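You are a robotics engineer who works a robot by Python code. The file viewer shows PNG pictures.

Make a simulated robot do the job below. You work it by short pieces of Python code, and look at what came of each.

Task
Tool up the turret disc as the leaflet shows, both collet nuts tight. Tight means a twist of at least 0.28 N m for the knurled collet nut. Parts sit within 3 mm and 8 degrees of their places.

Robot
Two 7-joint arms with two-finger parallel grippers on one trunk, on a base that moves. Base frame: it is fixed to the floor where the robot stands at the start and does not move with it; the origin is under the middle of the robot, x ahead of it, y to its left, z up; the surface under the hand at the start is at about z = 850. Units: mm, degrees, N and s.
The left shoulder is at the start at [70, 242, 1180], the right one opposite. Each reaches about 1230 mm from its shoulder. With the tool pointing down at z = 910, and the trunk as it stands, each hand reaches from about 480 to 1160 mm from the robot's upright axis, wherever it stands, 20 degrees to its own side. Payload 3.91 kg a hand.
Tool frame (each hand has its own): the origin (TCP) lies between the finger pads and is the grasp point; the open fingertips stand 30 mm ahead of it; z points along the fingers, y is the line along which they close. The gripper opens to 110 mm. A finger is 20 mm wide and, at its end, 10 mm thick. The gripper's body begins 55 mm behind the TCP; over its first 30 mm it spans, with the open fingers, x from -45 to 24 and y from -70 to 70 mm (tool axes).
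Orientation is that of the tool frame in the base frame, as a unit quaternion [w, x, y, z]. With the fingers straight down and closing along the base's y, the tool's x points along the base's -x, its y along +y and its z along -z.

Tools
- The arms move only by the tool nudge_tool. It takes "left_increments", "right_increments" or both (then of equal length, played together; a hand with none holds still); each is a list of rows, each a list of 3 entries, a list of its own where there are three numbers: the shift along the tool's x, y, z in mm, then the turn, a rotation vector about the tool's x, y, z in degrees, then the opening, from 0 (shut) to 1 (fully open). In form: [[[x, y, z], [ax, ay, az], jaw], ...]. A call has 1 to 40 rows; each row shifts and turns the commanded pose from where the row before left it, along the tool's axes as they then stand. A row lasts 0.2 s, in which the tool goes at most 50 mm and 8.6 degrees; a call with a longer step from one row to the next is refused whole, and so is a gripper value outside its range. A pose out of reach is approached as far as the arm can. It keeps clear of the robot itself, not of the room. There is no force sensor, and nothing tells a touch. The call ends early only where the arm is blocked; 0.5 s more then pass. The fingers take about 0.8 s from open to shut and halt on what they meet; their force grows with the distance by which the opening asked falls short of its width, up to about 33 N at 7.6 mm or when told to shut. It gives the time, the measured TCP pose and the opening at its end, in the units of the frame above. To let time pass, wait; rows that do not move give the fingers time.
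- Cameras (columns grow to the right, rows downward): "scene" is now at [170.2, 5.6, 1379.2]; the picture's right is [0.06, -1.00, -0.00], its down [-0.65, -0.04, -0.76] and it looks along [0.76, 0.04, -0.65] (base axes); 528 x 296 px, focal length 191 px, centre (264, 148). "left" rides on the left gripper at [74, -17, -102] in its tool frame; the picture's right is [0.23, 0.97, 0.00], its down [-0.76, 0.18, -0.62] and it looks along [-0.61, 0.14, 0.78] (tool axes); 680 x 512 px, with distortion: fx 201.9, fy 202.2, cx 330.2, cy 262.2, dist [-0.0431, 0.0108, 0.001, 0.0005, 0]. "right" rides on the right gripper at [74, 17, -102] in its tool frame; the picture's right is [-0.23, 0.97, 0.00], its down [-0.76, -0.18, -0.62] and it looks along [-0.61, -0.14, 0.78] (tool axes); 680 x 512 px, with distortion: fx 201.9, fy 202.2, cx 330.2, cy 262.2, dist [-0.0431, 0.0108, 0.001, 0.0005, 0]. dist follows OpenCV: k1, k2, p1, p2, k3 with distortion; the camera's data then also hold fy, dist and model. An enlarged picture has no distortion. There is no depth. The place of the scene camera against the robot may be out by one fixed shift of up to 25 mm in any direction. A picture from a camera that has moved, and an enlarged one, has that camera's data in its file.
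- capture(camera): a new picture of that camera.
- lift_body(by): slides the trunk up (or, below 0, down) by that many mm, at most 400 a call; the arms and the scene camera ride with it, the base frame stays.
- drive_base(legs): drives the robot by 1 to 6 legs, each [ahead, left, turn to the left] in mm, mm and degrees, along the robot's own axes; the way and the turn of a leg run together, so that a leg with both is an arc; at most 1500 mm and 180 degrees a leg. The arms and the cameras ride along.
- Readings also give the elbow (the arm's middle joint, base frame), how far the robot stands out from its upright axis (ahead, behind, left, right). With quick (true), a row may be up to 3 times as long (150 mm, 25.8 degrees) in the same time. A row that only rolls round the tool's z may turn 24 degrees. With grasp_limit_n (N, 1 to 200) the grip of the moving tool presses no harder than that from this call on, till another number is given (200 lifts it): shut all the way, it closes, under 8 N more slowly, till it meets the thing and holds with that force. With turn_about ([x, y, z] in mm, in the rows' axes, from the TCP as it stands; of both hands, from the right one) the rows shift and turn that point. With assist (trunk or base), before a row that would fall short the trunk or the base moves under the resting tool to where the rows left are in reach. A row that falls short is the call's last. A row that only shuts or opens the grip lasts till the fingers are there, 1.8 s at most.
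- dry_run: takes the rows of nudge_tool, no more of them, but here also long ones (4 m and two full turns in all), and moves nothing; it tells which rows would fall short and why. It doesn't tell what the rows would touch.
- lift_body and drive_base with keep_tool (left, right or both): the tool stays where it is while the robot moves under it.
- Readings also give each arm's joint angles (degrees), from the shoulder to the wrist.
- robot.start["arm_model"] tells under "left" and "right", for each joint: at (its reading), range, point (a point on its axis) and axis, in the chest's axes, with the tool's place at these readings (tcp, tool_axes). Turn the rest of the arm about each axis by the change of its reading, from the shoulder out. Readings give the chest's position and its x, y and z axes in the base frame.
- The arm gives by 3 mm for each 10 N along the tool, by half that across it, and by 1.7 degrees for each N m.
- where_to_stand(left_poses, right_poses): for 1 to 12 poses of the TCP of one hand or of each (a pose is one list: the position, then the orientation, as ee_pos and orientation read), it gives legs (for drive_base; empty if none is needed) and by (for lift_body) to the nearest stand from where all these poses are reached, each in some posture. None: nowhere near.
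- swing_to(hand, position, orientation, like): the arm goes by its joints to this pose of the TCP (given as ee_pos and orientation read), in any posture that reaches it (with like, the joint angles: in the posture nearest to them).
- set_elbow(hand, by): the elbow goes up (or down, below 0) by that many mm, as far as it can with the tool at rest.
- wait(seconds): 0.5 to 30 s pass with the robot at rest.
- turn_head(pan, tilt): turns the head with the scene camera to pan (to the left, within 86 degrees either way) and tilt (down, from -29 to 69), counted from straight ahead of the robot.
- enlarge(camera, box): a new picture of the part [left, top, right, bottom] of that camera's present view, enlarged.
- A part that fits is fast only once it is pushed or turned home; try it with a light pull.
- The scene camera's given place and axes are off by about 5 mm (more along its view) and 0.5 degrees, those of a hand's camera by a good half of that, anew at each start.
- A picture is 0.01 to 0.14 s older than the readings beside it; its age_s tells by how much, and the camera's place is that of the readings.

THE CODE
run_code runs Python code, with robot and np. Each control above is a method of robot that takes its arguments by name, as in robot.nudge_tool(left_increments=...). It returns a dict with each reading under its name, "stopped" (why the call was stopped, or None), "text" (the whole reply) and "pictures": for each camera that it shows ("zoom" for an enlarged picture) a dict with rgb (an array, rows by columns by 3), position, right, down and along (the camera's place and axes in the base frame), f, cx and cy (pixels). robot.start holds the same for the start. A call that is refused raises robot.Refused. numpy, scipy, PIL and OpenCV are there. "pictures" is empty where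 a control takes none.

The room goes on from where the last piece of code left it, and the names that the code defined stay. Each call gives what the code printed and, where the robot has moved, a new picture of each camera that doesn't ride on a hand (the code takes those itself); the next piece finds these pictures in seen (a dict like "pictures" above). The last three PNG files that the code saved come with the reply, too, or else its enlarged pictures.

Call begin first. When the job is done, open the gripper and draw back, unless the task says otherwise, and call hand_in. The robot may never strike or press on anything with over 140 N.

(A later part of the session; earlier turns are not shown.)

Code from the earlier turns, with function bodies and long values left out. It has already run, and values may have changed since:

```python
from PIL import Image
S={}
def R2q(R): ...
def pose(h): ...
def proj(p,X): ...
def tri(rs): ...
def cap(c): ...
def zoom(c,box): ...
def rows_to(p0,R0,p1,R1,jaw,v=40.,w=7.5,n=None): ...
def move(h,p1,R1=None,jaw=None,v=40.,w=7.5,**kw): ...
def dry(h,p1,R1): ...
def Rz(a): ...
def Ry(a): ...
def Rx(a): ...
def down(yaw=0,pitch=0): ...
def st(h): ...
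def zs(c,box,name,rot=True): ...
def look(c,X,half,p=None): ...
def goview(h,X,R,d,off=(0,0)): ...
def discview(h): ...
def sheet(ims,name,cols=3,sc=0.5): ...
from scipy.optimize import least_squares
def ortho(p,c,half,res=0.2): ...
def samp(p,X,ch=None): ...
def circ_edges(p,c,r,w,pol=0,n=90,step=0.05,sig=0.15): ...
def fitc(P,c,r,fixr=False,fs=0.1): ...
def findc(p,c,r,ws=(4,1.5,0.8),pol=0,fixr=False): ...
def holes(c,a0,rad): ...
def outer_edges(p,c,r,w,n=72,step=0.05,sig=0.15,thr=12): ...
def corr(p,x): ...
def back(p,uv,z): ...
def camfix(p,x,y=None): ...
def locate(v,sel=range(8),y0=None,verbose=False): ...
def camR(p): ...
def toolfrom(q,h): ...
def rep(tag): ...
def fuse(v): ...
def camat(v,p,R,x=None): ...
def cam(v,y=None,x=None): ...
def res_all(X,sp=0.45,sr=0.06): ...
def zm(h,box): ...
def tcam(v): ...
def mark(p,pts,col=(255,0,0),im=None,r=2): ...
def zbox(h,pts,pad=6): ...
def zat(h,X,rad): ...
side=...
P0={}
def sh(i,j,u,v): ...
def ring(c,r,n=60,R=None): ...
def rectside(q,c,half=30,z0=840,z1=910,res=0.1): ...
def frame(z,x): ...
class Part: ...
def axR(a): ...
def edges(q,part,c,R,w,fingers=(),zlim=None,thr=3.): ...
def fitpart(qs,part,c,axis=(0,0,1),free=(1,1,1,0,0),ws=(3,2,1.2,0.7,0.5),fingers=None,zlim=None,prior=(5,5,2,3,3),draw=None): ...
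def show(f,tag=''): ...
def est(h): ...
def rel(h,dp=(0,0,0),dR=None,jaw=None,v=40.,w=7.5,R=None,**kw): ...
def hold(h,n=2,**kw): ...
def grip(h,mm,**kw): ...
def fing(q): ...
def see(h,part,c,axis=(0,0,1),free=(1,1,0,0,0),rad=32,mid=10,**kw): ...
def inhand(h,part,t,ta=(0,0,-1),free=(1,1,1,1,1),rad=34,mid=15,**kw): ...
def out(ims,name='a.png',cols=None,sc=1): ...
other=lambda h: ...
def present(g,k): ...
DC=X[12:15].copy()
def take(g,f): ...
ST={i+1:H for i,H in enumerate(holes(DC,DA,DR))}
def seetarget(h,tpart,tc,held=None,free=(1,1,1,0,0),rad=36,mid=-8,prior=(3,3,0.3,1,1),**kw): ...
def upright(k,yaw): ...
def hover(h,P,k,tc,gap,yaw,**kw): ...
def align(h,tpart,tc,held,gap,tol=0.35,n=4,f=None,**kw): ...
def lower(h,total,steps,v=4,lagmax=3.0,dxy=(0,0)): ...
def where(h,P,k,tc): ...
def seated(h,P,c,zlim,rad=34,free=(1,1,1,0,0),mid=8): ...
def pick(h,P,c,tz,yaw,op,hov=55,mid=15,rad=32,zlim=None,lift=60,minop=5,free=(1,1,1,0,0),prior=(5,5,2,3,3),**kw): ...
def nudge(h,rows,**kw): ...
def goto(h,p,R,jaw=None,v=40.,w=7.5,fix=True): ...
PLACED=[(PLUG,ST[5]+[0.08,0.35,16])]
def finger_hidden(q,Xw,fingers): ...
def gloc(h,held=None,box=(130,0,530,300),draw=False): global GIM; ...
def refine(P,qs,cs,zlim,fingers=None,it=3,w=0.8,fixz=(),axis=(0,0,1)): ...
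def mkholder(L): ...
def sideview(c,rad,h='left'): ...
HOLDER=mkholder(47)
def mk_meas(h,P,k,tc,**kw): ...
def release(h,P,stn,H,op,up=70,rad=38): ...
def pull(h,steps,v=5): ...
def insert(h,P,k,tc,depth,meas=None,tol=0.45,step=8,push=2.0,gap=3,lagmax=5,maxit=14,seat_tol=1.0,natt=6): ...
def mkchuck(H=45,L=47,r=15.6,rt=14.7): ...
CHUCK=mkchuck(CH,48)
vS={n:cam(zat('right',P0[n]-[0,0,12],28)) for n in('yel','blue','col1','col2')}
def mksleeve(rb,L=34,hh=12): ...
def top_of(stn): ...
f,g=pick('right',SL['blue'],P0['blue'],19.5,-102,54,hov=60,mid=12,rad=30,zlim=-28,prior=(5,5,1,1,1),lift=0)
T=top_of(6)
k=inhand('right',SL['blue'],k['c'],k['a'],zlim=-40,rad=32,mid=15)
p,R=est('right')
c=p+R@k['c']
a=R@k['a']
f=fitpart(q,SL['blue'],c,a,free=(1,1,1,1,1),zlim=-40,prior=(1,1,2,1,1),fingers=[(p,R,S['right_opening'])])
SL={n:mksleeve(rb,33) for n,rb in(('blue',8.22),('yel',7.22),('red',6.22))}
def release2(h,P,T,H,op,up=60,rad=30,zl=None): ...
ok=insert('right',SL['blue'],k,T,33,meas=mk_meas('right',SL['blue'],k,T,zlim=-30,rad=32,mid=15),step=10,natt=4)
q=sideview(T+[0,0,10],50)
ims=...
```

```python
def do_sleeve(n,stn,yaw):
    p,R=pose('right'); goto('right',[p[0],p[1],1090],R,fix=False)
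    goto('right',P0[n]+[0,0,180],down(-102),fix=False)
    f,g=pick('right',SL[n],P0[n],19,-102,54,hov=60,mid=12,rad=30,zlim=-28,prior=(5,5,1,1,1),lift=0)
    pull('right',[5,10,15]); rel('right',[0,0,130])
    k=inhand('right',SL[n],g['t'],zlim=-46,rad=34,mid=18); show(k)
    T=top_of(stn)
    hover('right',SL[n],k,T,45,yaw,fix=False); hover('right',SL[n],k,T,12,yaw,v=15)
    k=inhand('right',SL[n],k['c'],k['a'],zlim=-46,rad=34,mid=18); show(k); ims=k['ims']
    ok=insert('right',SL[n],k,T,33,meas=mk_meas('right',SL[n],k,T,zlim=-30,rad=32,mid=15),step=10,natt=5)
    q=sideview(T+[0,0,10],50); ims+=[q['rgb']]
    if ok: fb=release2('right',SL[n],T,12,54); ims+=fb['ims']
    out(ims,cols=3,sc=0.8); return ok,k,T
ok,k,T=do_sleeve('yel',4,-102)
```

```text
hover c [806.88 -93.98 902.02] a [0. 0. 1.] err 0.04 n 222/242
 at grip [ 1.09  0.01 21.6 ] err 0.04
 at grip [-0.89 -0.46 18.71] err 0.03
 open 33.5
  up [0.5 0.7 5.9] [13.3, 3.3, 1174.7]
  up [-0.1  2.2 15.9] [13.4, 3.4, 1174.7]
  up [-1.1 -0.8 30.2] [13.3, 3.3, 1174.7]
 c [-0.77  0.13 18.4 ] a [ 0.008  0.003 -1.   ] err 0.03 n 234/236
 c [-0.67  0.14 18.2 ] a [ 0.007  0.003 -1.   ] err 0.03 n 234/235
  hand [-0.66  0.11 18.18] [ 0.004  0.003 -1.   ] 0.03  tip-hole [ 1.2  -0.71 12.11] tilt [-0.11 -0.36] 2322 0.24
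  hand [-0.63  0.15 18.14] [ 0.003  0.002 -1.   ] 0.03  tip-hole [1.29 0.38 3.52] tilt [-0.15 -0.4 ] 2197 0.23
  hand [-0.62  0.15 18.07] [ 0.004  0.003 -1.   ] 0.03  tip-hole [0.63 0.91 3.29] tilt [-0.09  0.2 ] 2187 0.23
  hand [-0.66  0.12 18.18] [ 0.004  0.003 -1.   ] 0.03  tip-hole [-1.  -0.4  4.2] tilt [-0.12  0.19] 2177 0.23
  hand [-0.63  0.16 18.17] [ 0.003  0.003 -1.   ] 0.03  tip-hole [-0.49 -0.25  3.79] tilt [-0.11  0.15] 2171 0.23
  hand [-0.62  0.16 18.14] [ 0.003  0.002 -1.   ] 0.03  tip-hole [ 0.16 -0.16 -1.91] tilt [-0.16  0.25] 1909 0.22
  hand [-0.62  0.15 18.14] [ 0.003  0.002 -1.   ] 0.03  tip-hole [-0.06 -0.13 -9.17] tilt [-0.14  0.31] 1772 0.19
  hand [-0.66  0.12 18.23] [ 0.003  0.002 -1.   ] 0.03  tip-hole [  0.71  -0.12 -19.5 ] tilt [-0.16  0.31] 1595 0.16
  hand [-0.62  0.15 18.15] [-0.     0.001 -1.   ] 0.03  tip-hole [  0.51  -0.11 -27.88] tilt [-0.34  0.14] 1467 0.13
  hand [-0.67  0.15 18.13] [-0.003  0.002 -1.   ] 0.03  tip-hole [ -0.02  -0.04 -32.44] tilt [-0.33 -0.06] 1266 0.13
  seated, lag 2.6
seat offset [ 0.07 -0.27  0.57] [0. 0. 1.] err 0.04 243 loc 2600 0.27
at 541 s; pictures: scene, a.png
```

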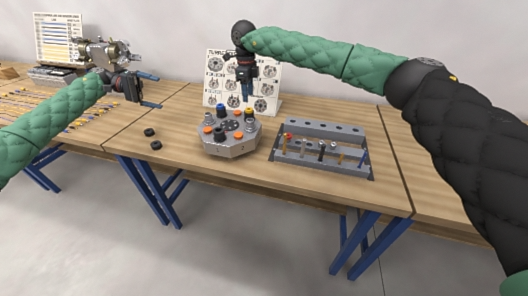

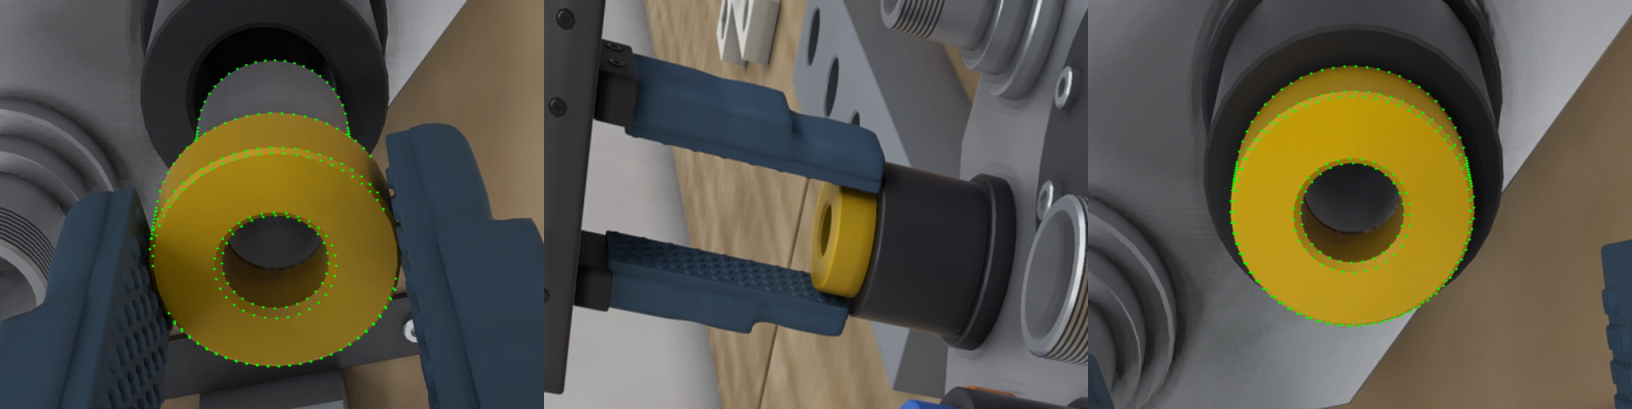

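```python
ok,k,T=do_sleeve('red',1,-102)
```

```text
hover c [817.44 -49.1  902.35] a [0. 0. 1.] err 0.05 n 215/235
 at grip [-1.06 -0.77 17.45] err 0.04
 at grip [ 0.76  0.64 19.07] err 0.04
 open 33.4
  up [-0.8 -0.5  2.7] [12.1, 3.6, 1184.2]
  up [-0.2 -0.7 13.1] [12.1, 3.6, 1184.2]
  up [ 0.1 -0.6 28.8] [12.1, 3.6, 1184.2]
 c [ 0.63  0.04 19.87] a [ 0.006 -0.004 -1.   ] err 0.03 n 219/224
 c [ 0.66  0.06 19.8 ] a [ 0.004 -0.004 -1.   ] err 0.03 n 215/222
  hand [ 0.72  0.07 19.63] [ 0.001 -0.007 -1.   ] 0.03  tip-hole [ 0.55  1.24 13.13] tilt [ 0.   -0.19] 2626 0.26
  hand [ 0.73  0.08 19.69] [-0.001 -0.007 -1.   ] 0.03  tip-hole [ 1.17 -0.18  1.69] tilt [-0.05 -0.29] 2352 0.23
  hand [ 0.74  0.1  19.62] [-0.    -0.007 -1.   ] 0.03  tip-hole [-0.16  0.65  2.41] tilt [-0.05 -0.29] 2370 0.24
  hand [ 0.73  0.09 19.66] [-0.    -0.007 -1.   ] 0.03  tip-hole [0.19 0.33 2.  ] tilt [-0.02  0.29] 2357 0.24
  hand [ 0.73  0.1  19.71] [-0.002 -0.007 -1.   ] 0.03  tip-hole [-0.25  0.23 -3.5 ] tilt [-0.04  0.22] 2138 0.22
  hand [ 0.74  0.07 19.63] [-0.    -0.006 -1.   ] 0.03  tip-hole [ -0.01   0.06 -10.46] tilt [0.01 0.24] 2006 0.21
  hand [ 0.78  0.09 19.6 ] [-0.002 -0.007 -1.   ] 0.03  tip-hole [  0.84   0.82 -20.96] tilt [0.05 0.11] 1627 0.22
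  hand [ 0.74  0.1  19.71] [-0.003 -0.005 -1.   ] 0.03  tip-hole [ -0.     0.31 -30.14] tilt [ 0.25 -0.  ] 1434 0.19
  hand [ 0.69  0.05 19.79] [-0.002 -0.003 -1.   ] 0.03  tip-hole [ -0.59   0.21 -31.73] tilt [ 0.29 -0.09] 1378 0.19
  held up, lag 3.3
  hand [ 0.68  0.1  19.78] [-0.006 -0.002 -1.   ] 0.03  tip-hole [ -0.66   0.38 -31.77] tilt [ 0.52 -0.32] 1364 0.19
  held up, lag 4.7
  hand [ 0.69  0.1  19.74] [-0.006 -0.003 -1.   ] 0.03  tip-hole [ -0.63   0.42 -31.77] tilt [ 0.57 -0.35] 1361 0.19
  held up, lag 4.7
  hand [ 0.71  0.1  19.66] [-0.005 -0.002 -1.   ] 0.03  tip-hole [ -0.68   0.39 -31.68] tilt [ 0.62 -0.31] 1362 0.21
  held up, lag 4.8
  hand [ 0.7   0.09 19.65] [-0.005 -0.002 -1.   ] 0.03  tip-hole [ -0.66   0.36 -31.71] tilt [ 0.59 -0.29] 1355 0.2
  held up, lag 4.8
  hand [ 0.71  0.1  19.63] [-0.005 -0.002 -1.   ] 0.03  tip-hole [ -0.29   0.18 -31.68] tilt [ 0.58 -0.3 ] 1366 0.18
  held up, lag 4.8
  hand [ 0.71  0.1  19.62] [-0.006 -0.002 -1.   ] 0.03  tip-hole [ -0.3    0.2  -31.66] tilt [ 0.59 -0.34] 1368 0.19
  held up, lag 4.8
  hand [ 0.71  0.08 19.69] [-0.006 -0.001 -1.   ] 0.03  tip-hole [ -0.27  -0.16 -31.91] tilt [ 0.5  -0.41] 1374 0.18
  held up, lag 4.6
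  hand [ 0.7   0.09 19.71] [-0.006 -0.001 -1.   ] 0.03  tip-hole [ -0.26  -0.18 -31.93] tilt [ 0.54 -0.36] 1382 0.17
  held up, lag 4.6
  hand [ 0.7   0.07 19.68] [-0.006 -0.001 -1.   ] 0.03  tip-hole [ -0.27  -0.21 -31.88] tilt [ 0.52 -0.31] 1381 0.17
at 575 s; pictures: scene, a.png
```

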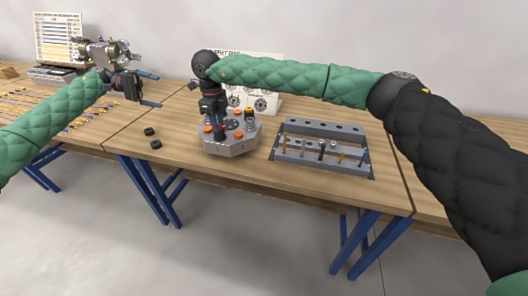

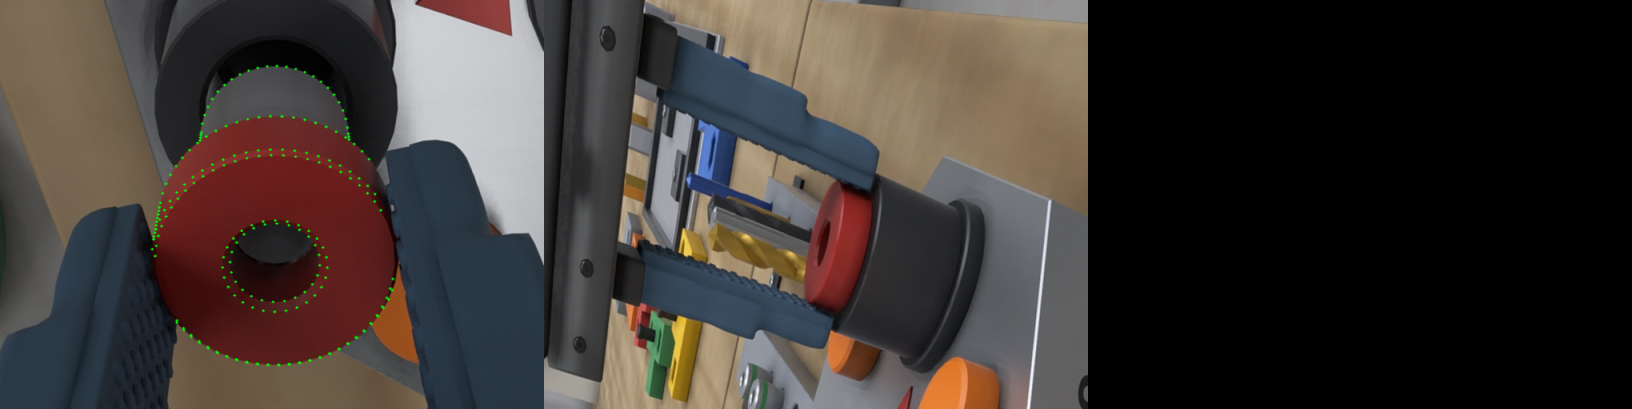

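```python
rel('right',[0,0,3]); fb=release2('right',SL['red'],T,12,54)
q=sideview(T+[0,0,0],45); f=fitpart(q,HOLDER,T,zlim=-42.1); show(f); f2=fitpart(q,SL['red'],f['c']+[0,0,12],zlim=-12.1,free=(0,0,1,0,0)); print('gap',f2['c'][2]-f['c'][2]-12)
out(fb['ims']+[rectside(q,f['c'],34,f['c'][2]-30,f['c'][2]+21.2,0.1)])
```

```text
seat offset [ 0.46 -0.18  1.49] [0. 0. 1.] err 0.05 232 loc 2755 0.21
 c [745.7  212.67 969.  ] a [0. 0. 1.] err 0.11 n 386/495
gap 0.29384030818710016
at 578 s; pictures: scene, a.png
```

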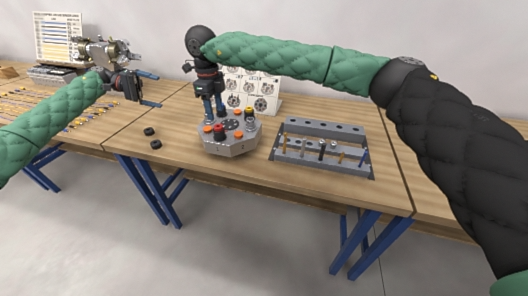

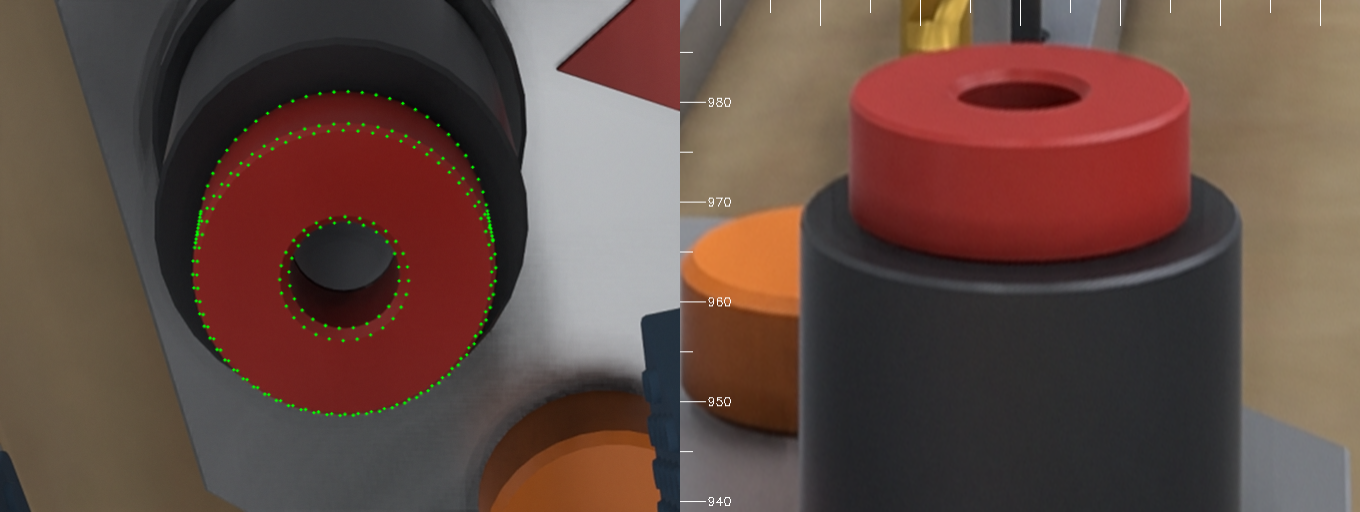

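```python
def mkcol(L=40): return Part([(5.2,-L),(5.2,-1),(6.2,0),(10.6,0),(12.2,-1.6),(12.2,-5),(12.2,-9),(12.2-(L-9)*0.14,-L)],skip=(0,))
COL=mkcol()
qs=[vS['col1'],vS['col2'],cam(side[3]),cam(side[3])]; cs=[P0['col1'],P0['col2'],P0['col1'],P0['col2']]
C2,cs=refine(COL,qs,cs,-24,w=1.0); print(np.array(cs).round(1))
ims=[]
for q,c in zip(qs,cs):
    f=fitpart(q,C2,c,zlim=-24,prior=(5,5,1,1,1)); show(f); ims+=f['ims']
out(ims)
Image.fromarray(rectside(cam(side[3]),cs[3],20,860,905,0.06)).save('b.png')
```

```text
[[5.2, -40.0], [5.35, -1.26], [6.13, 0.0], [10.75, 0.0], [11.97, -1.79], [12.07, -5.12], [12.12, -9.06], [7.86, -40.0]]
[[ 788.8 -183.2  898. ]
 [ 779.  -227.9  898.2]
 [ 785.9 -182.7  897.1]
 [ 776.1 -227.5  897.2]]
 c [ 788.79 -183.08  898.2 ] a [0. 0. 1.] err 0.03 n 212/223
 c [ 779.06 -227.84  898.3 ] a [0. 0. 1.] err 0.03 n 199/208
 c [ 785.72 -182.61  897.3 ] a [0. 0. 1.] err 0.03 n 186/203
 c [ 775.84 -227.35  897.36] a [0. 0. 1.] err 0.04 n 193/202
at 578 s; pictures: a.png, b.png
```

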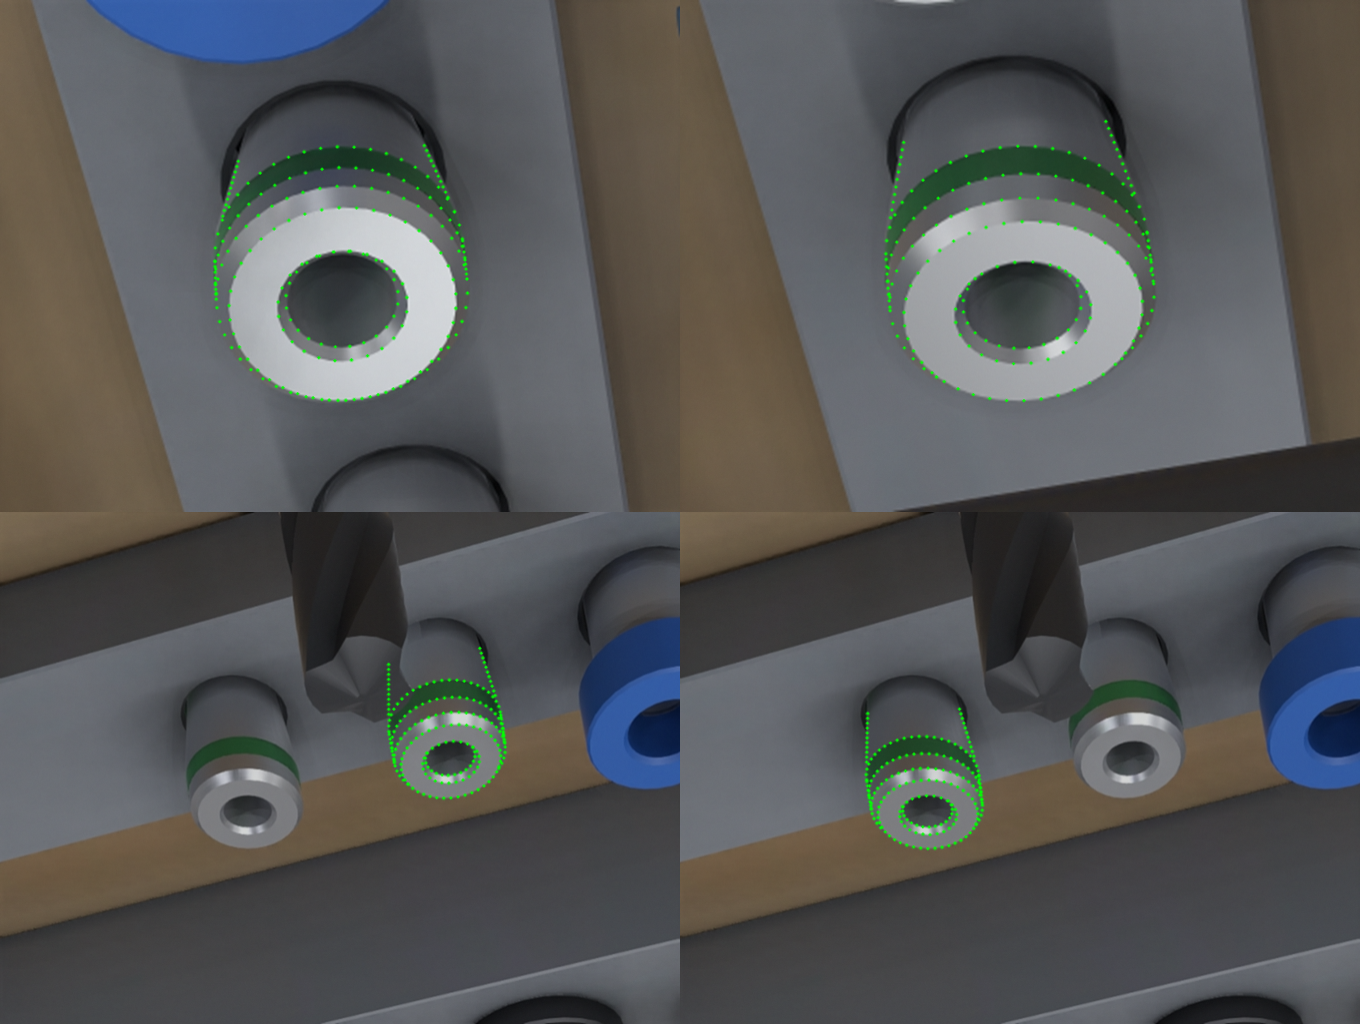

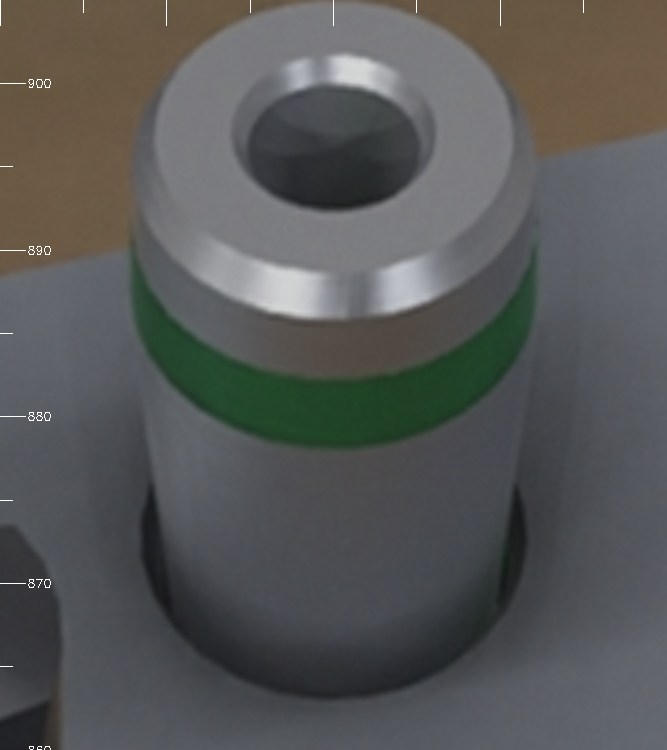

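```python
def mkcol(L=40,rb=8.6): return Part([(5.3,-L),(5.3,-1.1),(6.22,0),(10.9,0),(12.2,-1.8),(12.25,-5.1),(12.25,-9.1),(rb,-L)],skip=(0,))
COL=mkcol()
P0['col1']=np.array([788.6,-183.4,896.]); P0['col2']=np.array([778.8,-228.3,896.])
p,R=pose('right'); goto('right',[p[0],p[1],1090],R,fix=False)
goto('right',P0['col1']+[0,0,180],down(-102),fix=False)
f,g=pick('right',COL,P0['col1'],20,-102,44,hov=60,mid=12,rad=26,zlim=-22,prior=(5,5,1,1,1),lift=0)
pull('right',[5,10,15]); rel('right',[0,0,135])
k=inhand('right',COL,g['t'],zlim=-25,rad=30,mid=15); show(k)
T=top_of(7)
hover('right',COL,k,T,45,-30,fix=False); hover('right',COL,k,T,14,-30,v=15)
k=inhand('right',COL,k['c'],k['a'],zlim=-25,rad=30,mid=15); show(k)
p,R=est('right'); c=p+R@k['c']; a=R@k['a']
q=sideview(c-30*a,45); f=fitpart(q,COL,c,a,free=(1,1,1,1,1),zlim=-25,prior=(1,1,2,1,1),fingers=[(p,R,S['right_opening'])]); show(f); print(c,a)
Image.fromarray(rectside(q,f['c'],25,f['c'][2]-70,f['c'][2]+10,0.1)).save('b.png'); out(f['ims']+k['ims'])
```

```text
hover c [ 788.81 -184.8   895.94] a [0. 0. 1.] err 0.03 n 206/219
 at grip [-0.18  0.33 20.17] err 0.04
 open 23.6
  up [-0.1 -0.6  5. ] [12.9, 1.7, 1182.4]
  up [ 0.4 -0.  15.2] [13.0, 1.6, 1182.4]
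  up [ 0.7 -0.8 30. ] [12.9, 1.7, 1182.4]
 c [ 0.13  0.03 19.76] a [-0.005 -0.006 -1.   ] err 0.03 n 166/163
 c [ 0.7   0.19 18.62] a [ 0.002 -0.002 -1.   ] err 0.05 n 158/163
 c [ 855.27  286.24 1027.49] a [-0.009  0.001  1.   ] err 0.07 n 95/91
[ 854.25299606  285.91681882 1027.70138704] [-0.00584199  0.00322842  0.99997772]
at 598 s; pictures: scene, b.png, a.png
```

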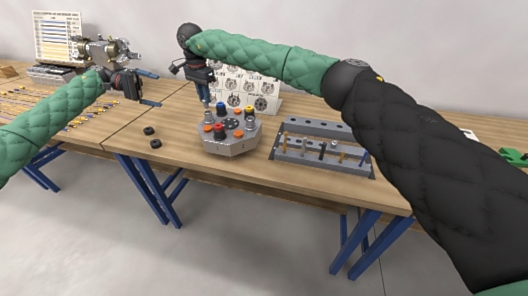

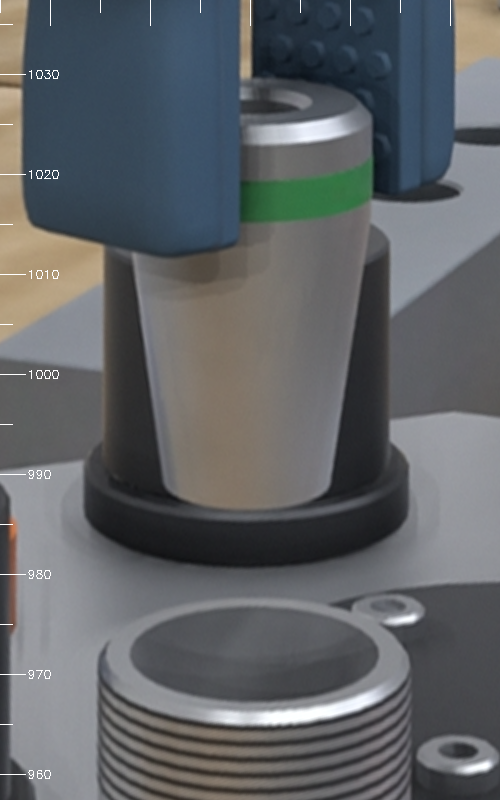

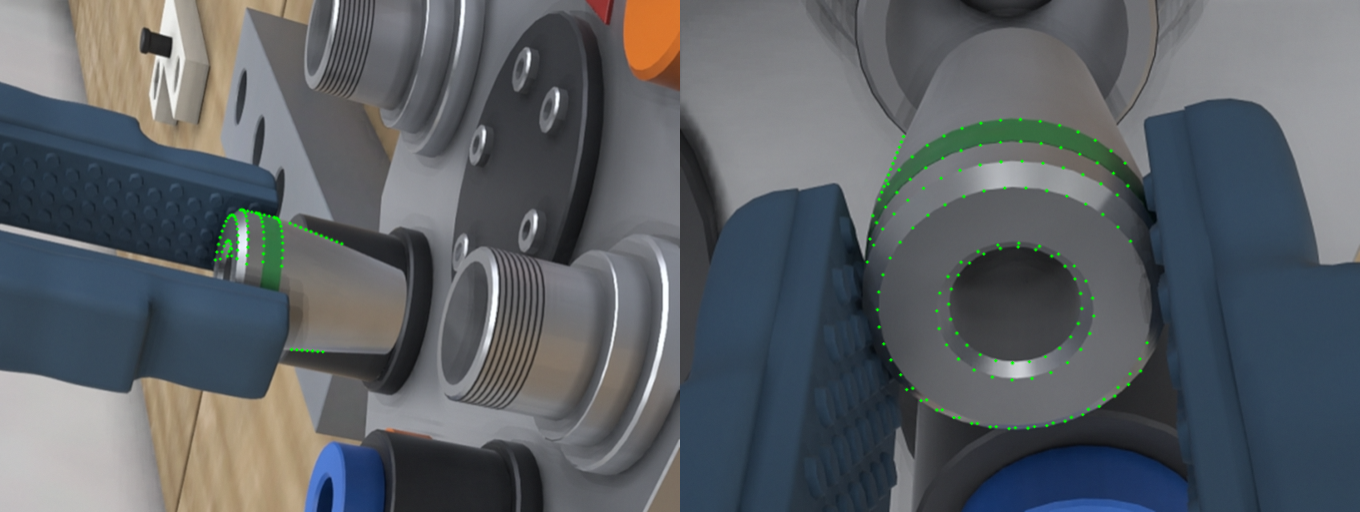

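```python
COL=mkcol(39,8.3)
def put_collet(k,T):
    ok=insert('right',COL,k,T,27,meas=mk_meas('right',COL,k,T,zlim=-12,rad=30,mid=15),step=10,natt=3,tol=0.7,push=0,seat_tol=1.2)
    assert ok
    grip('right',44); rel('right',[0,0,55],v=20); hold('right',1)
    f=seated('right',COL,T+[0,0,8],-7,rad=28,mid=5)
    q=sideview(T,40); fc=fitpart(q,CHUCK,T,zlim=-44.1,prior=(2,2,2,1,1)); show(fc)
    out(f['ims']+[rectside(q,fc['c'],34,fc['c'][2]-30,fc['c'][2]+21.2,0.1)]); return f
f=put_collet(k,T)
```

```text
hand [ 0.69  0.14 18.61] [ 0.004 -0.001 -1.   ] 0.05  tip-hole [ 0.92  0.65 16.94] tilt [-0.24  0.27] 2449 0.29
  hand [ 0.73  0.18 18.51] [ 0.004 -0.001 -1.   ] 0.05  tip-hole [0.68 1.1  3.52] tilt [ 0.17 -0.03] 2325 0.27
  hand [ 0.75  0.18 18.48] [ 0.004 -0.001 -1.   ] 0.05  tip-hole [0.41 0.21 3.22] tilt [ 0.3  -0.15] 2330 0.27
  hand [ 0.73  0.18 18.51] [ 0.004 -0.002 -1.   ] 0.04  tip-hole [ 0.22  0.41 -3.32] tilt [ 0.29 -0.17] 2271 0.27
  hand [ 0.37  0.1  19.37] [-0.007  0.    -1.   ] 0.03  tip-hole [  0.47   0.31 -10.44] tilt [ 0.92 -0.46] 2106 0.25
  hand [ 0.33  0.07 19.42] [-0.008  0.006 -1.   ] 0.03  tip-hole [ -0.99  -0.72 -20.35] tilt [ 1.16 -0.21] 1975 0.25
  hand [ 0.37  0.1  19.32] [-0.005  0.008 -1.   ] 0.03  tip-hole [ -0.52   0.02 -26.25] tilt [ 0.88 -0.11] 1799 0.23
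  seated, lag 0.8
seat offset [ 0.51 -0.01  3.39] [0. 0. 1.] err 0.05 150 loc 2896 0.3
 c [854.62 286.44 972.09] a [0. 0. 1.] err 0.09 n 444/562
at 607 s; pictures: scene, a.png
```

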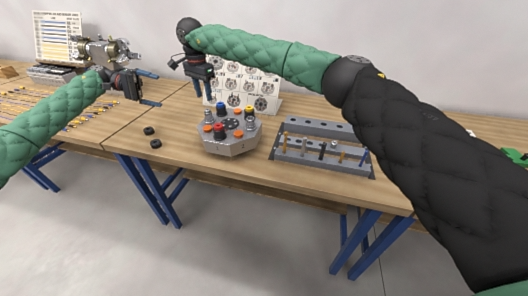

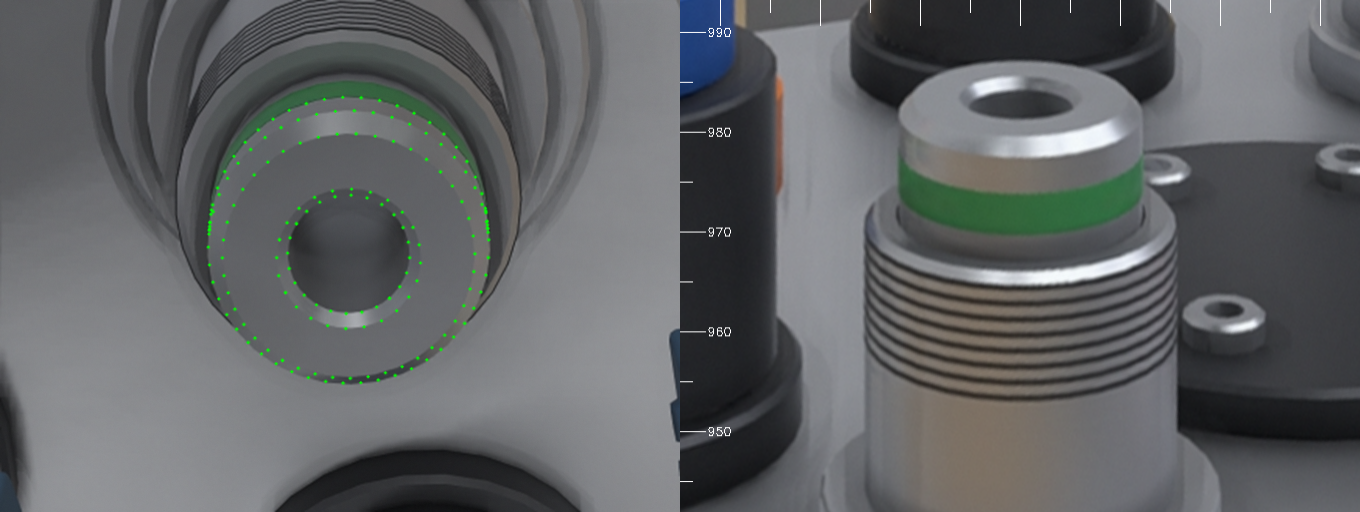

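```python
PLACED.append((COL,np.r_[f['c'][:2],T[2]+11]))
p,R=pose('right'); goto('right',[p[0],p[1],1090],R,fix=False)
goto('right',P0['col2']+[0,0,180],down(-102),fix=False)
f,g=pick('right',COL,P0['col2'],20,-102,44,hov=60,mid=12,rad=26,zlim=-22,prior=(5,5,1,1,1),lift=0)
pull('right',[5,10,15]); rel('right',[0,0,135])
k=inhand('right',COL,g['t'],zlim=-40,rad=30,mid=15); show(k)
T=top_of(3)
hover('right',COL,k,T,45,-30,fix=False); hover('right',COL,k,T,14,-30,v=15)
f=put_collet(k,T)
```

```text
hover c [ 777.9  -228.47  895.57] a [0. 0. 1.] err 0.05 n 208/219
 at grip [-0.    0.41 21.48] err 0.04
 at grip [-1.51 -0.28 19.45] err 0.04
 open 23.5
  up [1.  0.  4.7] [11.5, 1.6, 1180.5]
  up [ 0.8 -1.7 12.6] [11.5, 1.6, 1180.5]
  up [ 0.3  0.1 28.6] [11.5, 1.6, 1180.5]
 c [-1.67 -0.01 19.82] a [-0.003  0.    -1.   ] err 0.04 n 192/192
  hand [-1.22  0.13 18.87] [-0.006  0.002 -1.   ] 0.05  tip-hole [ 0.77 -0.02 14.09] tilt [ 0.31 -0.43] 2366 0.25
  hand [-1.19  0.14 18.82] [-0.006  0.002 -1.   ] 0.05  tip-hole [1.34 0.46 4.52] tilt [-0.15  0.12] 2144 0.24
  hand [-1.12  0.16 18.67] [-0.007 -0.    -1.   ] 0.04  tip-hole [0.05 0.5  2.7 ] tilt [-0.21  0.  ] 2105 0.24
  hand [-1.1   0.14 18.57] [-0.005 -0.001 -1.   ] 0.05  tip-hole [ 0.83  0.38 -3.36] tilt [-0.31  0.03] 1872 0.24
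  hand [-1.08  0.14 18.51] [-0.006 -0.    -1.   ] 0.04  tip-hole [ -0.03   0.2  -10.6 ] tilt [-0.25  0.07] 1741 0.24
  hand [-1.09  0.17 18.55] [-0.006 -0.001 -1.   ] 0.04  tip-hole [  0.81   0.17 -20.35] tilt [-0.36  0.13] 1547 0.21
  hand [-1.1   0.15 18.57] [-0.005 -0.001 -1.   ] 0.05  tip-hole [ -0.24  -0.03 -26.2 ] tilt [-0.49  0.28] 1398 0.21
  seated, lag 0.8
seat offset [ 0.49 -0.27  2.27] [0. 0. 1.] err 0.05 165 loc 2492 0.26
 c [816.37 105.82 972.27] a [0. 0. 1.] err 0.10 n 446/557
at 636 s; pictures: scene, a.png
```

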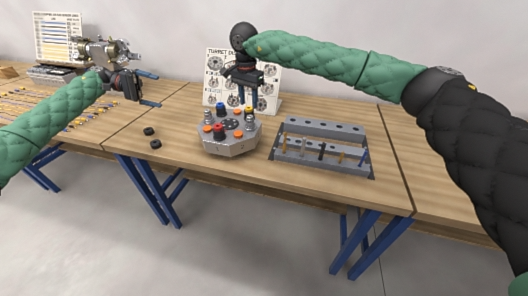

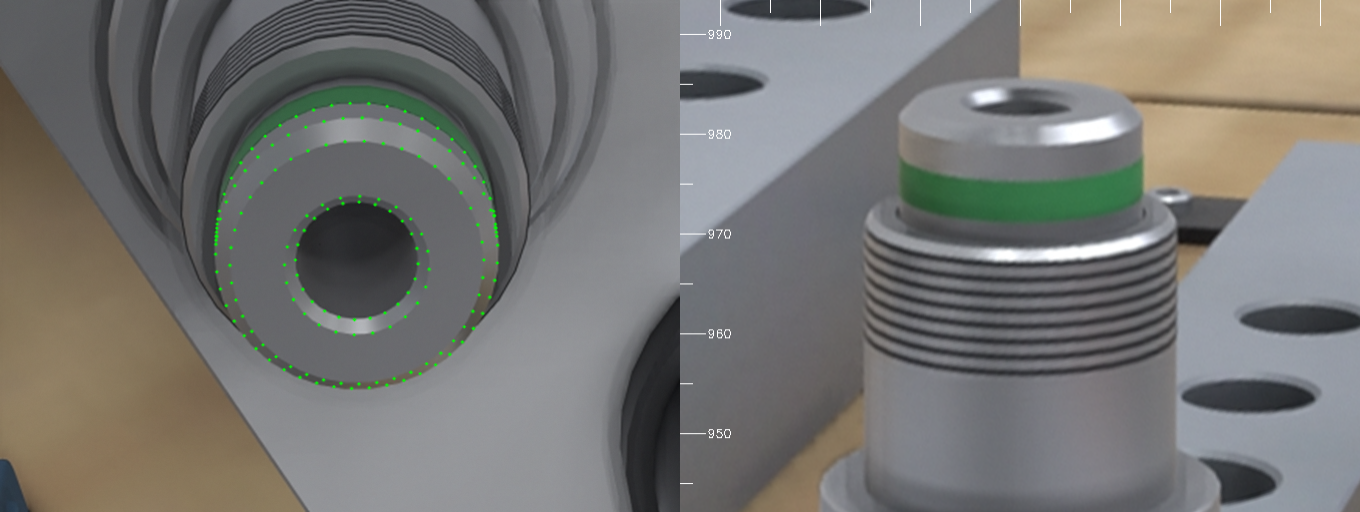

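```python
PLACED.append((COL,np.r_[f['c'][:2],T[2]+11]))
p,R=pose('right'); goto('right',[p[0],p[1],1090],R,fix=False)
TL=['tap','cdrill','mill','reamer','drill']
for n in TL: P0[n]=P0[n]+[0,0,3]
goto('right',[700,-200,1100],down(-12),fix=False)
TV={n:[] for n in TL}
for X_,yaw,pitch,d in [([695,-163,925],-12,55,270),([695,-163,925],-160,45,290)]:
    if pitch==45: goto('right',[700,-200,1120],down(-90),fix=False)
    if goview('right',np.array(X_,float),down(yaw,pitch),d):
        hold('right',1); st('right')
        for n in TL: TV[n].append(cam(zat('right',[P0[n][0],P0[n][1],(P0[n][2]+880)/2],(P0[n][2]-880)/2+6)))
for j,nm in enumerate(('a.png','b.png')):
    if len(TV['tap'])>j: Image.fromarray(np.hstack([rectside(TV[n][j],P0[n],18,870,990,0.13) for n in TL])).save(nm)
```

```text
skip right hand would fall short: row 8 (row 8: joint 4 at its end (1 is at the shoulder); short by 14.0 mm and 5.0 degrees; the last pose is in reach with the trunk moved by 100.0 mm; with assist the robot looks for a place from which the rows are in reach)
right [ 798.3 -113.1 1076.9] z [-0.664 -0.244 -0.707] yaw -159.8 open 44.4 J [112.0, 20.2, -122.5, 77.2, -43.4, 112.3, 27.6] t 644.9
at 645 s; pictures: scene, a.png
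```

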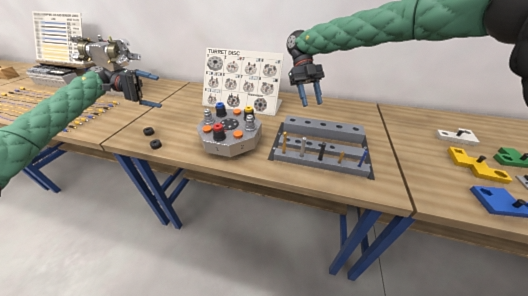

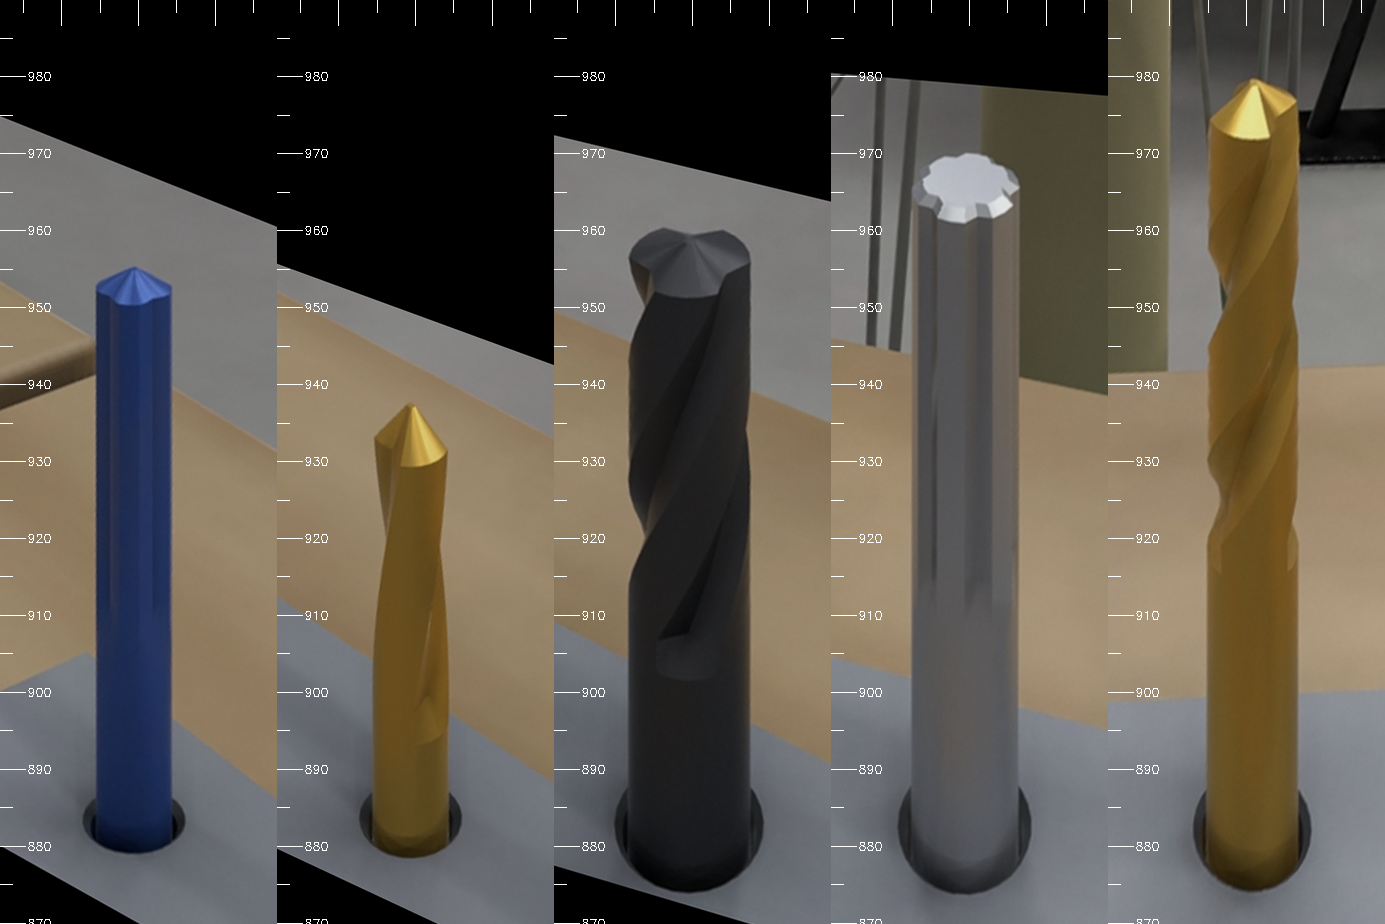

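```python
RAD=dict(tap=5,cdrill=5,mill=8,reamer=7,drill=6); TOP=dict(tap=955,cdrill=937,mill=959,reamer=967,drill=979); ZR=883.5
SHK=dict(tap=908,cdrill=893,mill=901,reamer=908,drill=915)   # top of the plain shank, in the rack
def rackrod(n):
    r=RAD[n]; h=SHK[n]-ZR
    return Part([(0,h),(r,h),(r,-6),(r+0.45,-6),(r+0.45,-1.2),(r+1.65,0),(16,0),(16,-2.5),(10,-5),(10,-7.5),(0,-7.5)],skip=(1,2,3,6,7,8,9))
for n in TL:
    f=fitpart(TV[n][0],rackrod(n),[P0[n][0],P0[n][1],ZR],free=(1,1,0,0,0)); show(f,n); P0[n]=np.r_[f['c'][:2],TOP[n]]
def pickrod(n,yaw,tz=5):
    h='right'; P=rackrod(n); c=np.r_[P0[n][:2],ZR]
    goto(h,P0[n]+[0,0,55],down(yaw),jaw=(2*RAD[n]+26)/110)
    def seerod(c):
        v=zat(h,c+[0,0,12],24); q=cam(v); f=fitpart(q,P,c,free=(1,1,0,0,0),fingers=fing(q)); f['t']=(f['c']+[0,0,TOP[n]-ZR]-q['p'])@q['R']; f['R']=q['R']; f['ta']=q['R'][2]; show(f); print('   t',f['t'].round(2)); return f
    f=seerod(c); assert f['err']<0.15 and np.linalg.norm(f['c']-c)<3
    rel(h,f['R']@(f['t']-[0,0,tz]),v=15); hold(h,1); g=seerod(f['c'])
    for i in range(2):
        if np.abs(g['t']-[0,0,tz])[:2].max()>0.8:
            assert np.abs(g['t']-[0,0,tz]).max()<5
            rel(h,0.8*g['R']@(g['t']-[0,0,tz])); hold(h,1); g=seerod(g['c'])
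    print(' open',grip(h,0)); pull(h,[5,10,15]); rel(h,[0,0,1125-pose(h)[0][2]])
    return f,g
goto('right',[740,-200,1100],down(-100),fix=False)
goto('right',P0['tap']+[0,0,130],down(-12),fix=False)
f,g=pickrod('tap',-12)
T=top_of(7); print(T)
goto('right',[T[0],T[1],1125],down(-12),fix=False); goto('right',T+[0,0,100+5+18],down(-12),v=15)
p,R=est('right'); c=p+R@g['t']
q=sideview(c-[0,0,65],75); Image.fromarray(rectside(q,c,25,c[2]-140,c[2]+10,0.16)).save('b.png')
vr=zat('right',c-[0,0,85],40); out(g['ims']+[vr['rgb']]); print(c)
```

```text
tap c [ 667.25 -295.85  883.5 ] a [0. 0. 1.] err 0.14 n 72/70
cdrill c [ 681.84 -229.44  883.5 ] a [0. 0. 1.] err 0.02 n 51/49
mill c [ 696.3  -163.21  883.5 ] a [0. 0. 1.] err 0.07 n 78/77
reamer c [710.83 -97.   883.5 ] a [0. 0. 1.] err 0.10 n 87/86
drill c [725.25 -30.89 883.5 ] a [0. 0. 1.] err 0.14 n 91/90
 c [ 666.13 -295.78  883.5 ] a [0. 0. 1.] err 0.04 n 78/76
   t [ 0.7   1.52 54.43]
 c [ 666.28 -296.16  883.5 ] a [0. 0. 1.] err 0.03 n 78/76
   t [3.97 3.07 4.02]
 c [ 666.02 -296.08  883.5 ] a [0. 0. 1.] err 0.06 n 77/76
   t [ 0.42 -0.11  5.1 ]
 open 8.6
  up [-1.9 -0.3  5.3] [10.5, 0.6, 1180.8]
  up [-0.2  1.  15.1] [10.3, 0.6, 1180.8]
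  up [ 2.5 -1.4 30.5] [10.5, 0.6, 1180.8]
[855.51075349 285.41492409 983.39969841]
[ 856.42482775  284.99275172 1101.49700402]
at 669 s; pictures: scene, b.png, a.png
```

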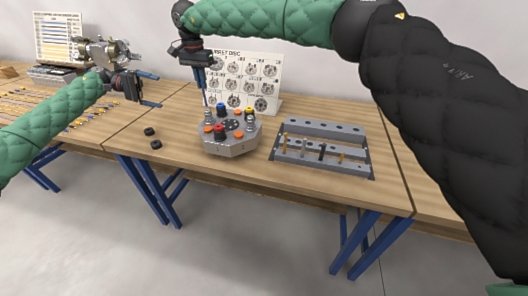

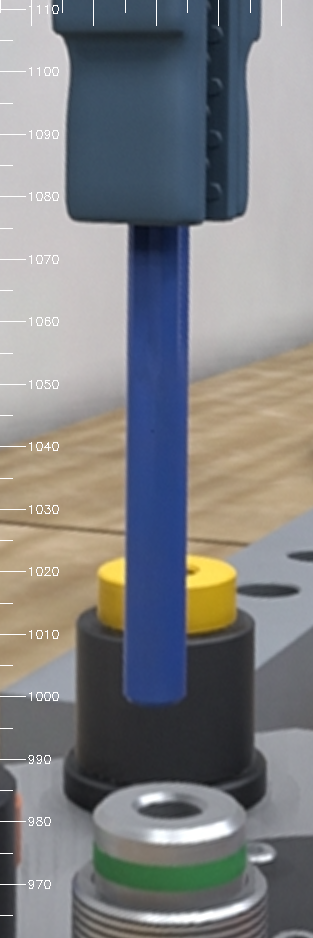

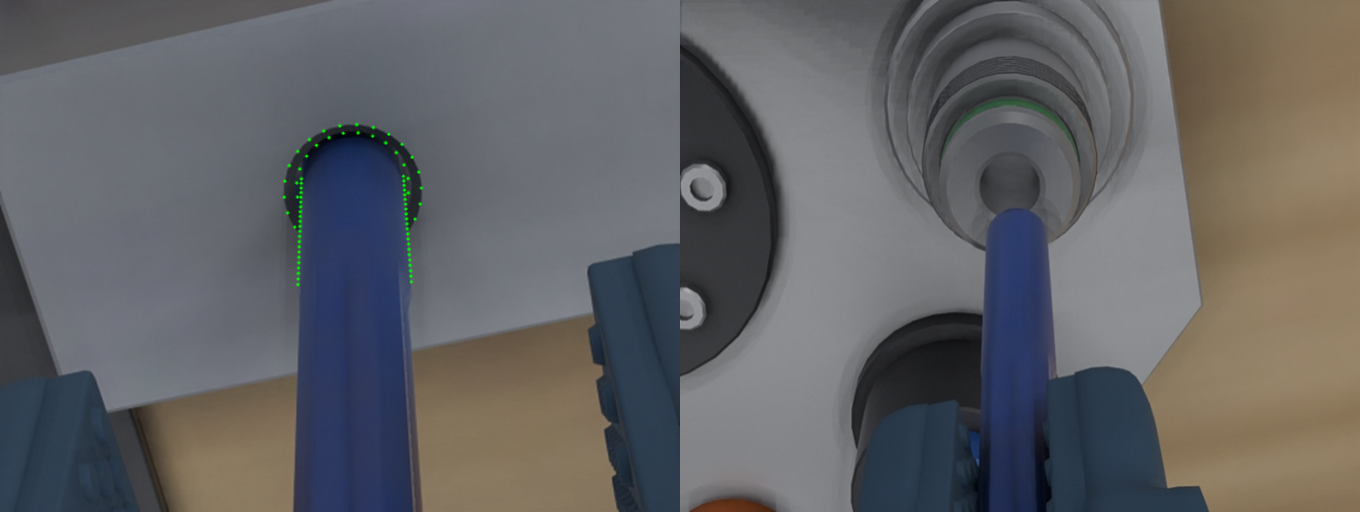

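```python
def shank(r,Ls,ch=0.8): return Part([(0,Ls),(r,Ls),(r,ch),(r-ch,0),(0,0)],skip=(1,))
def rodfull(r,L): return Part([(0,0),(r,0),(r,-L),(0,-L)])
def shifted(q,d):
    q2=dict(q); q2['position']=q['position']+d; q2['p']=q['p']+d; return q2
def stack(T): return [(P,c) for P,c in PLACED if np.linalg.norm((c-T)[:2])<5]
def fitstack(q,T,occ,prior=(1,1,1),ws=(2,1.2,0.7,0.5)):
    """shift of the camera that makes the parts of one station fit the picture; the top part counts most"""
    y=np.zeros(3); sk=stack(T)
    for w in ws:
        qq=shifted(q,y); E=[]
        for P,c in sk:
            e=edges(qq,P,c,np.eye(3),w,list(occ)+[(c_,np.eye(3),P_) for P_,c_ in PLACED if c_ is not c],zlim=max(DC[2],T[2]-35)-c[2]-0.2); q['_g']=qq['_g']
            if len(e[0])>4: E.append((c,e,1.0 if abs(c[2]-T[2])<0.5 else 0.4))
        res=lambda y: np.concatenate([wt*((proj(q,c+e[0]-y)-e[2])*e[1]).sum(1)/e[3] for c,e,wt in E]+[0.3*y/np.array(prior)])
        s=least_squares(res,y,loss='cauchy',f_scale=w/3); y=s.x
    qq=shifted(q,y); qq['rgbm']=mark(qq,np.vstack([c+e[0] for c,e,_ in E]),(255,255,0),None,1); return qq,y,len(s.fun)
class Rod:
    def __init__(s,n,k,L,T):
        s.n=n; s.r=RAD[n]; s.L=L; s.T=T; s.tip=np.array(k['t'])+[0,0,L]; s.a=np.array([0,0,-1.]); s.S=shank(s.r,L-(TOP[n]-SHK[n])); s.F=rodfull(s.r,L); s.bias=np.zeros(3); s.first=True
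    def k(s): return dict(c=s.tip+s.a*s.L,a=s.a)
    def __call__(s):
        T=s.T; p,R,y,n,e=gloc('right',(s.F,s.k())); tip=p+R@s.tip+s.bias; ax=R@s.a
        if tip[2]-T[2]>0.8:
            mid=np.r_[T[:2],(tip[2]+T[2])/2+8]
            occ=[(p,R,S['right_opening']),(tip+ax*s.L,axR(ax),s.F)]
            qr,yr,nr=fitstack(camat(zat('right',mid,34+(tip[2]-T[2])/3),p,R),T,occ,prior=(.5,.5,.3))
            ql,yl,nl=fitstack(cam(zat('left',mid,36+(tip[2]-T[2])/3)),T,occ,prior=(1,1,1))
            f=fitpart([qr,ql],s.S,p+yr+R@s.tip,ax,free=(1,1,1,1,1),prior=(2,2,2,1,1),ws=(3,2,1.2,0.7,0.5) if s.first else (1.5,0.8,0.5),fingers=[[(p+yr,R,S['right_opening'])]]*2); s.first=False
            tip,ax=f['c'],f['a']; s.tip=(tip-p-yr)@R; s.a=ax@R; s.bias=yr
            s.ims=[np.where((f['ims'][i]!=q['rgb']).any(2)[...,None],f['ims'][i],q['rgbm']) for i,q in enumerate((qr,ql))]
            print('  joint yr',yr.round(2),'yl',yl.round(2),'tool',s.tip.round(2),s.a.round(3),'err %.2f'%f['err'],f['n'],end='')
        d=tip-T; print('  tip-hole',d.round(2),'tilt',np.degrees(ax[:2]).round(2)); return d,ax,p,R
rod=Rod('tap',g,101,T); rod(); out(rod.ims)
```

```text
joint yr [-0.03 -0.09  0.15] yl [0.98 0.94 0.86] tool [ -0.26   0.06 106.13] [ 0.013  0.001 -1.   ] err 0.08 186  tip-hole [ 2.47  0.12 17.03] tilt [-0.71  0.48]
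at 669 s; pictures: a.png
```

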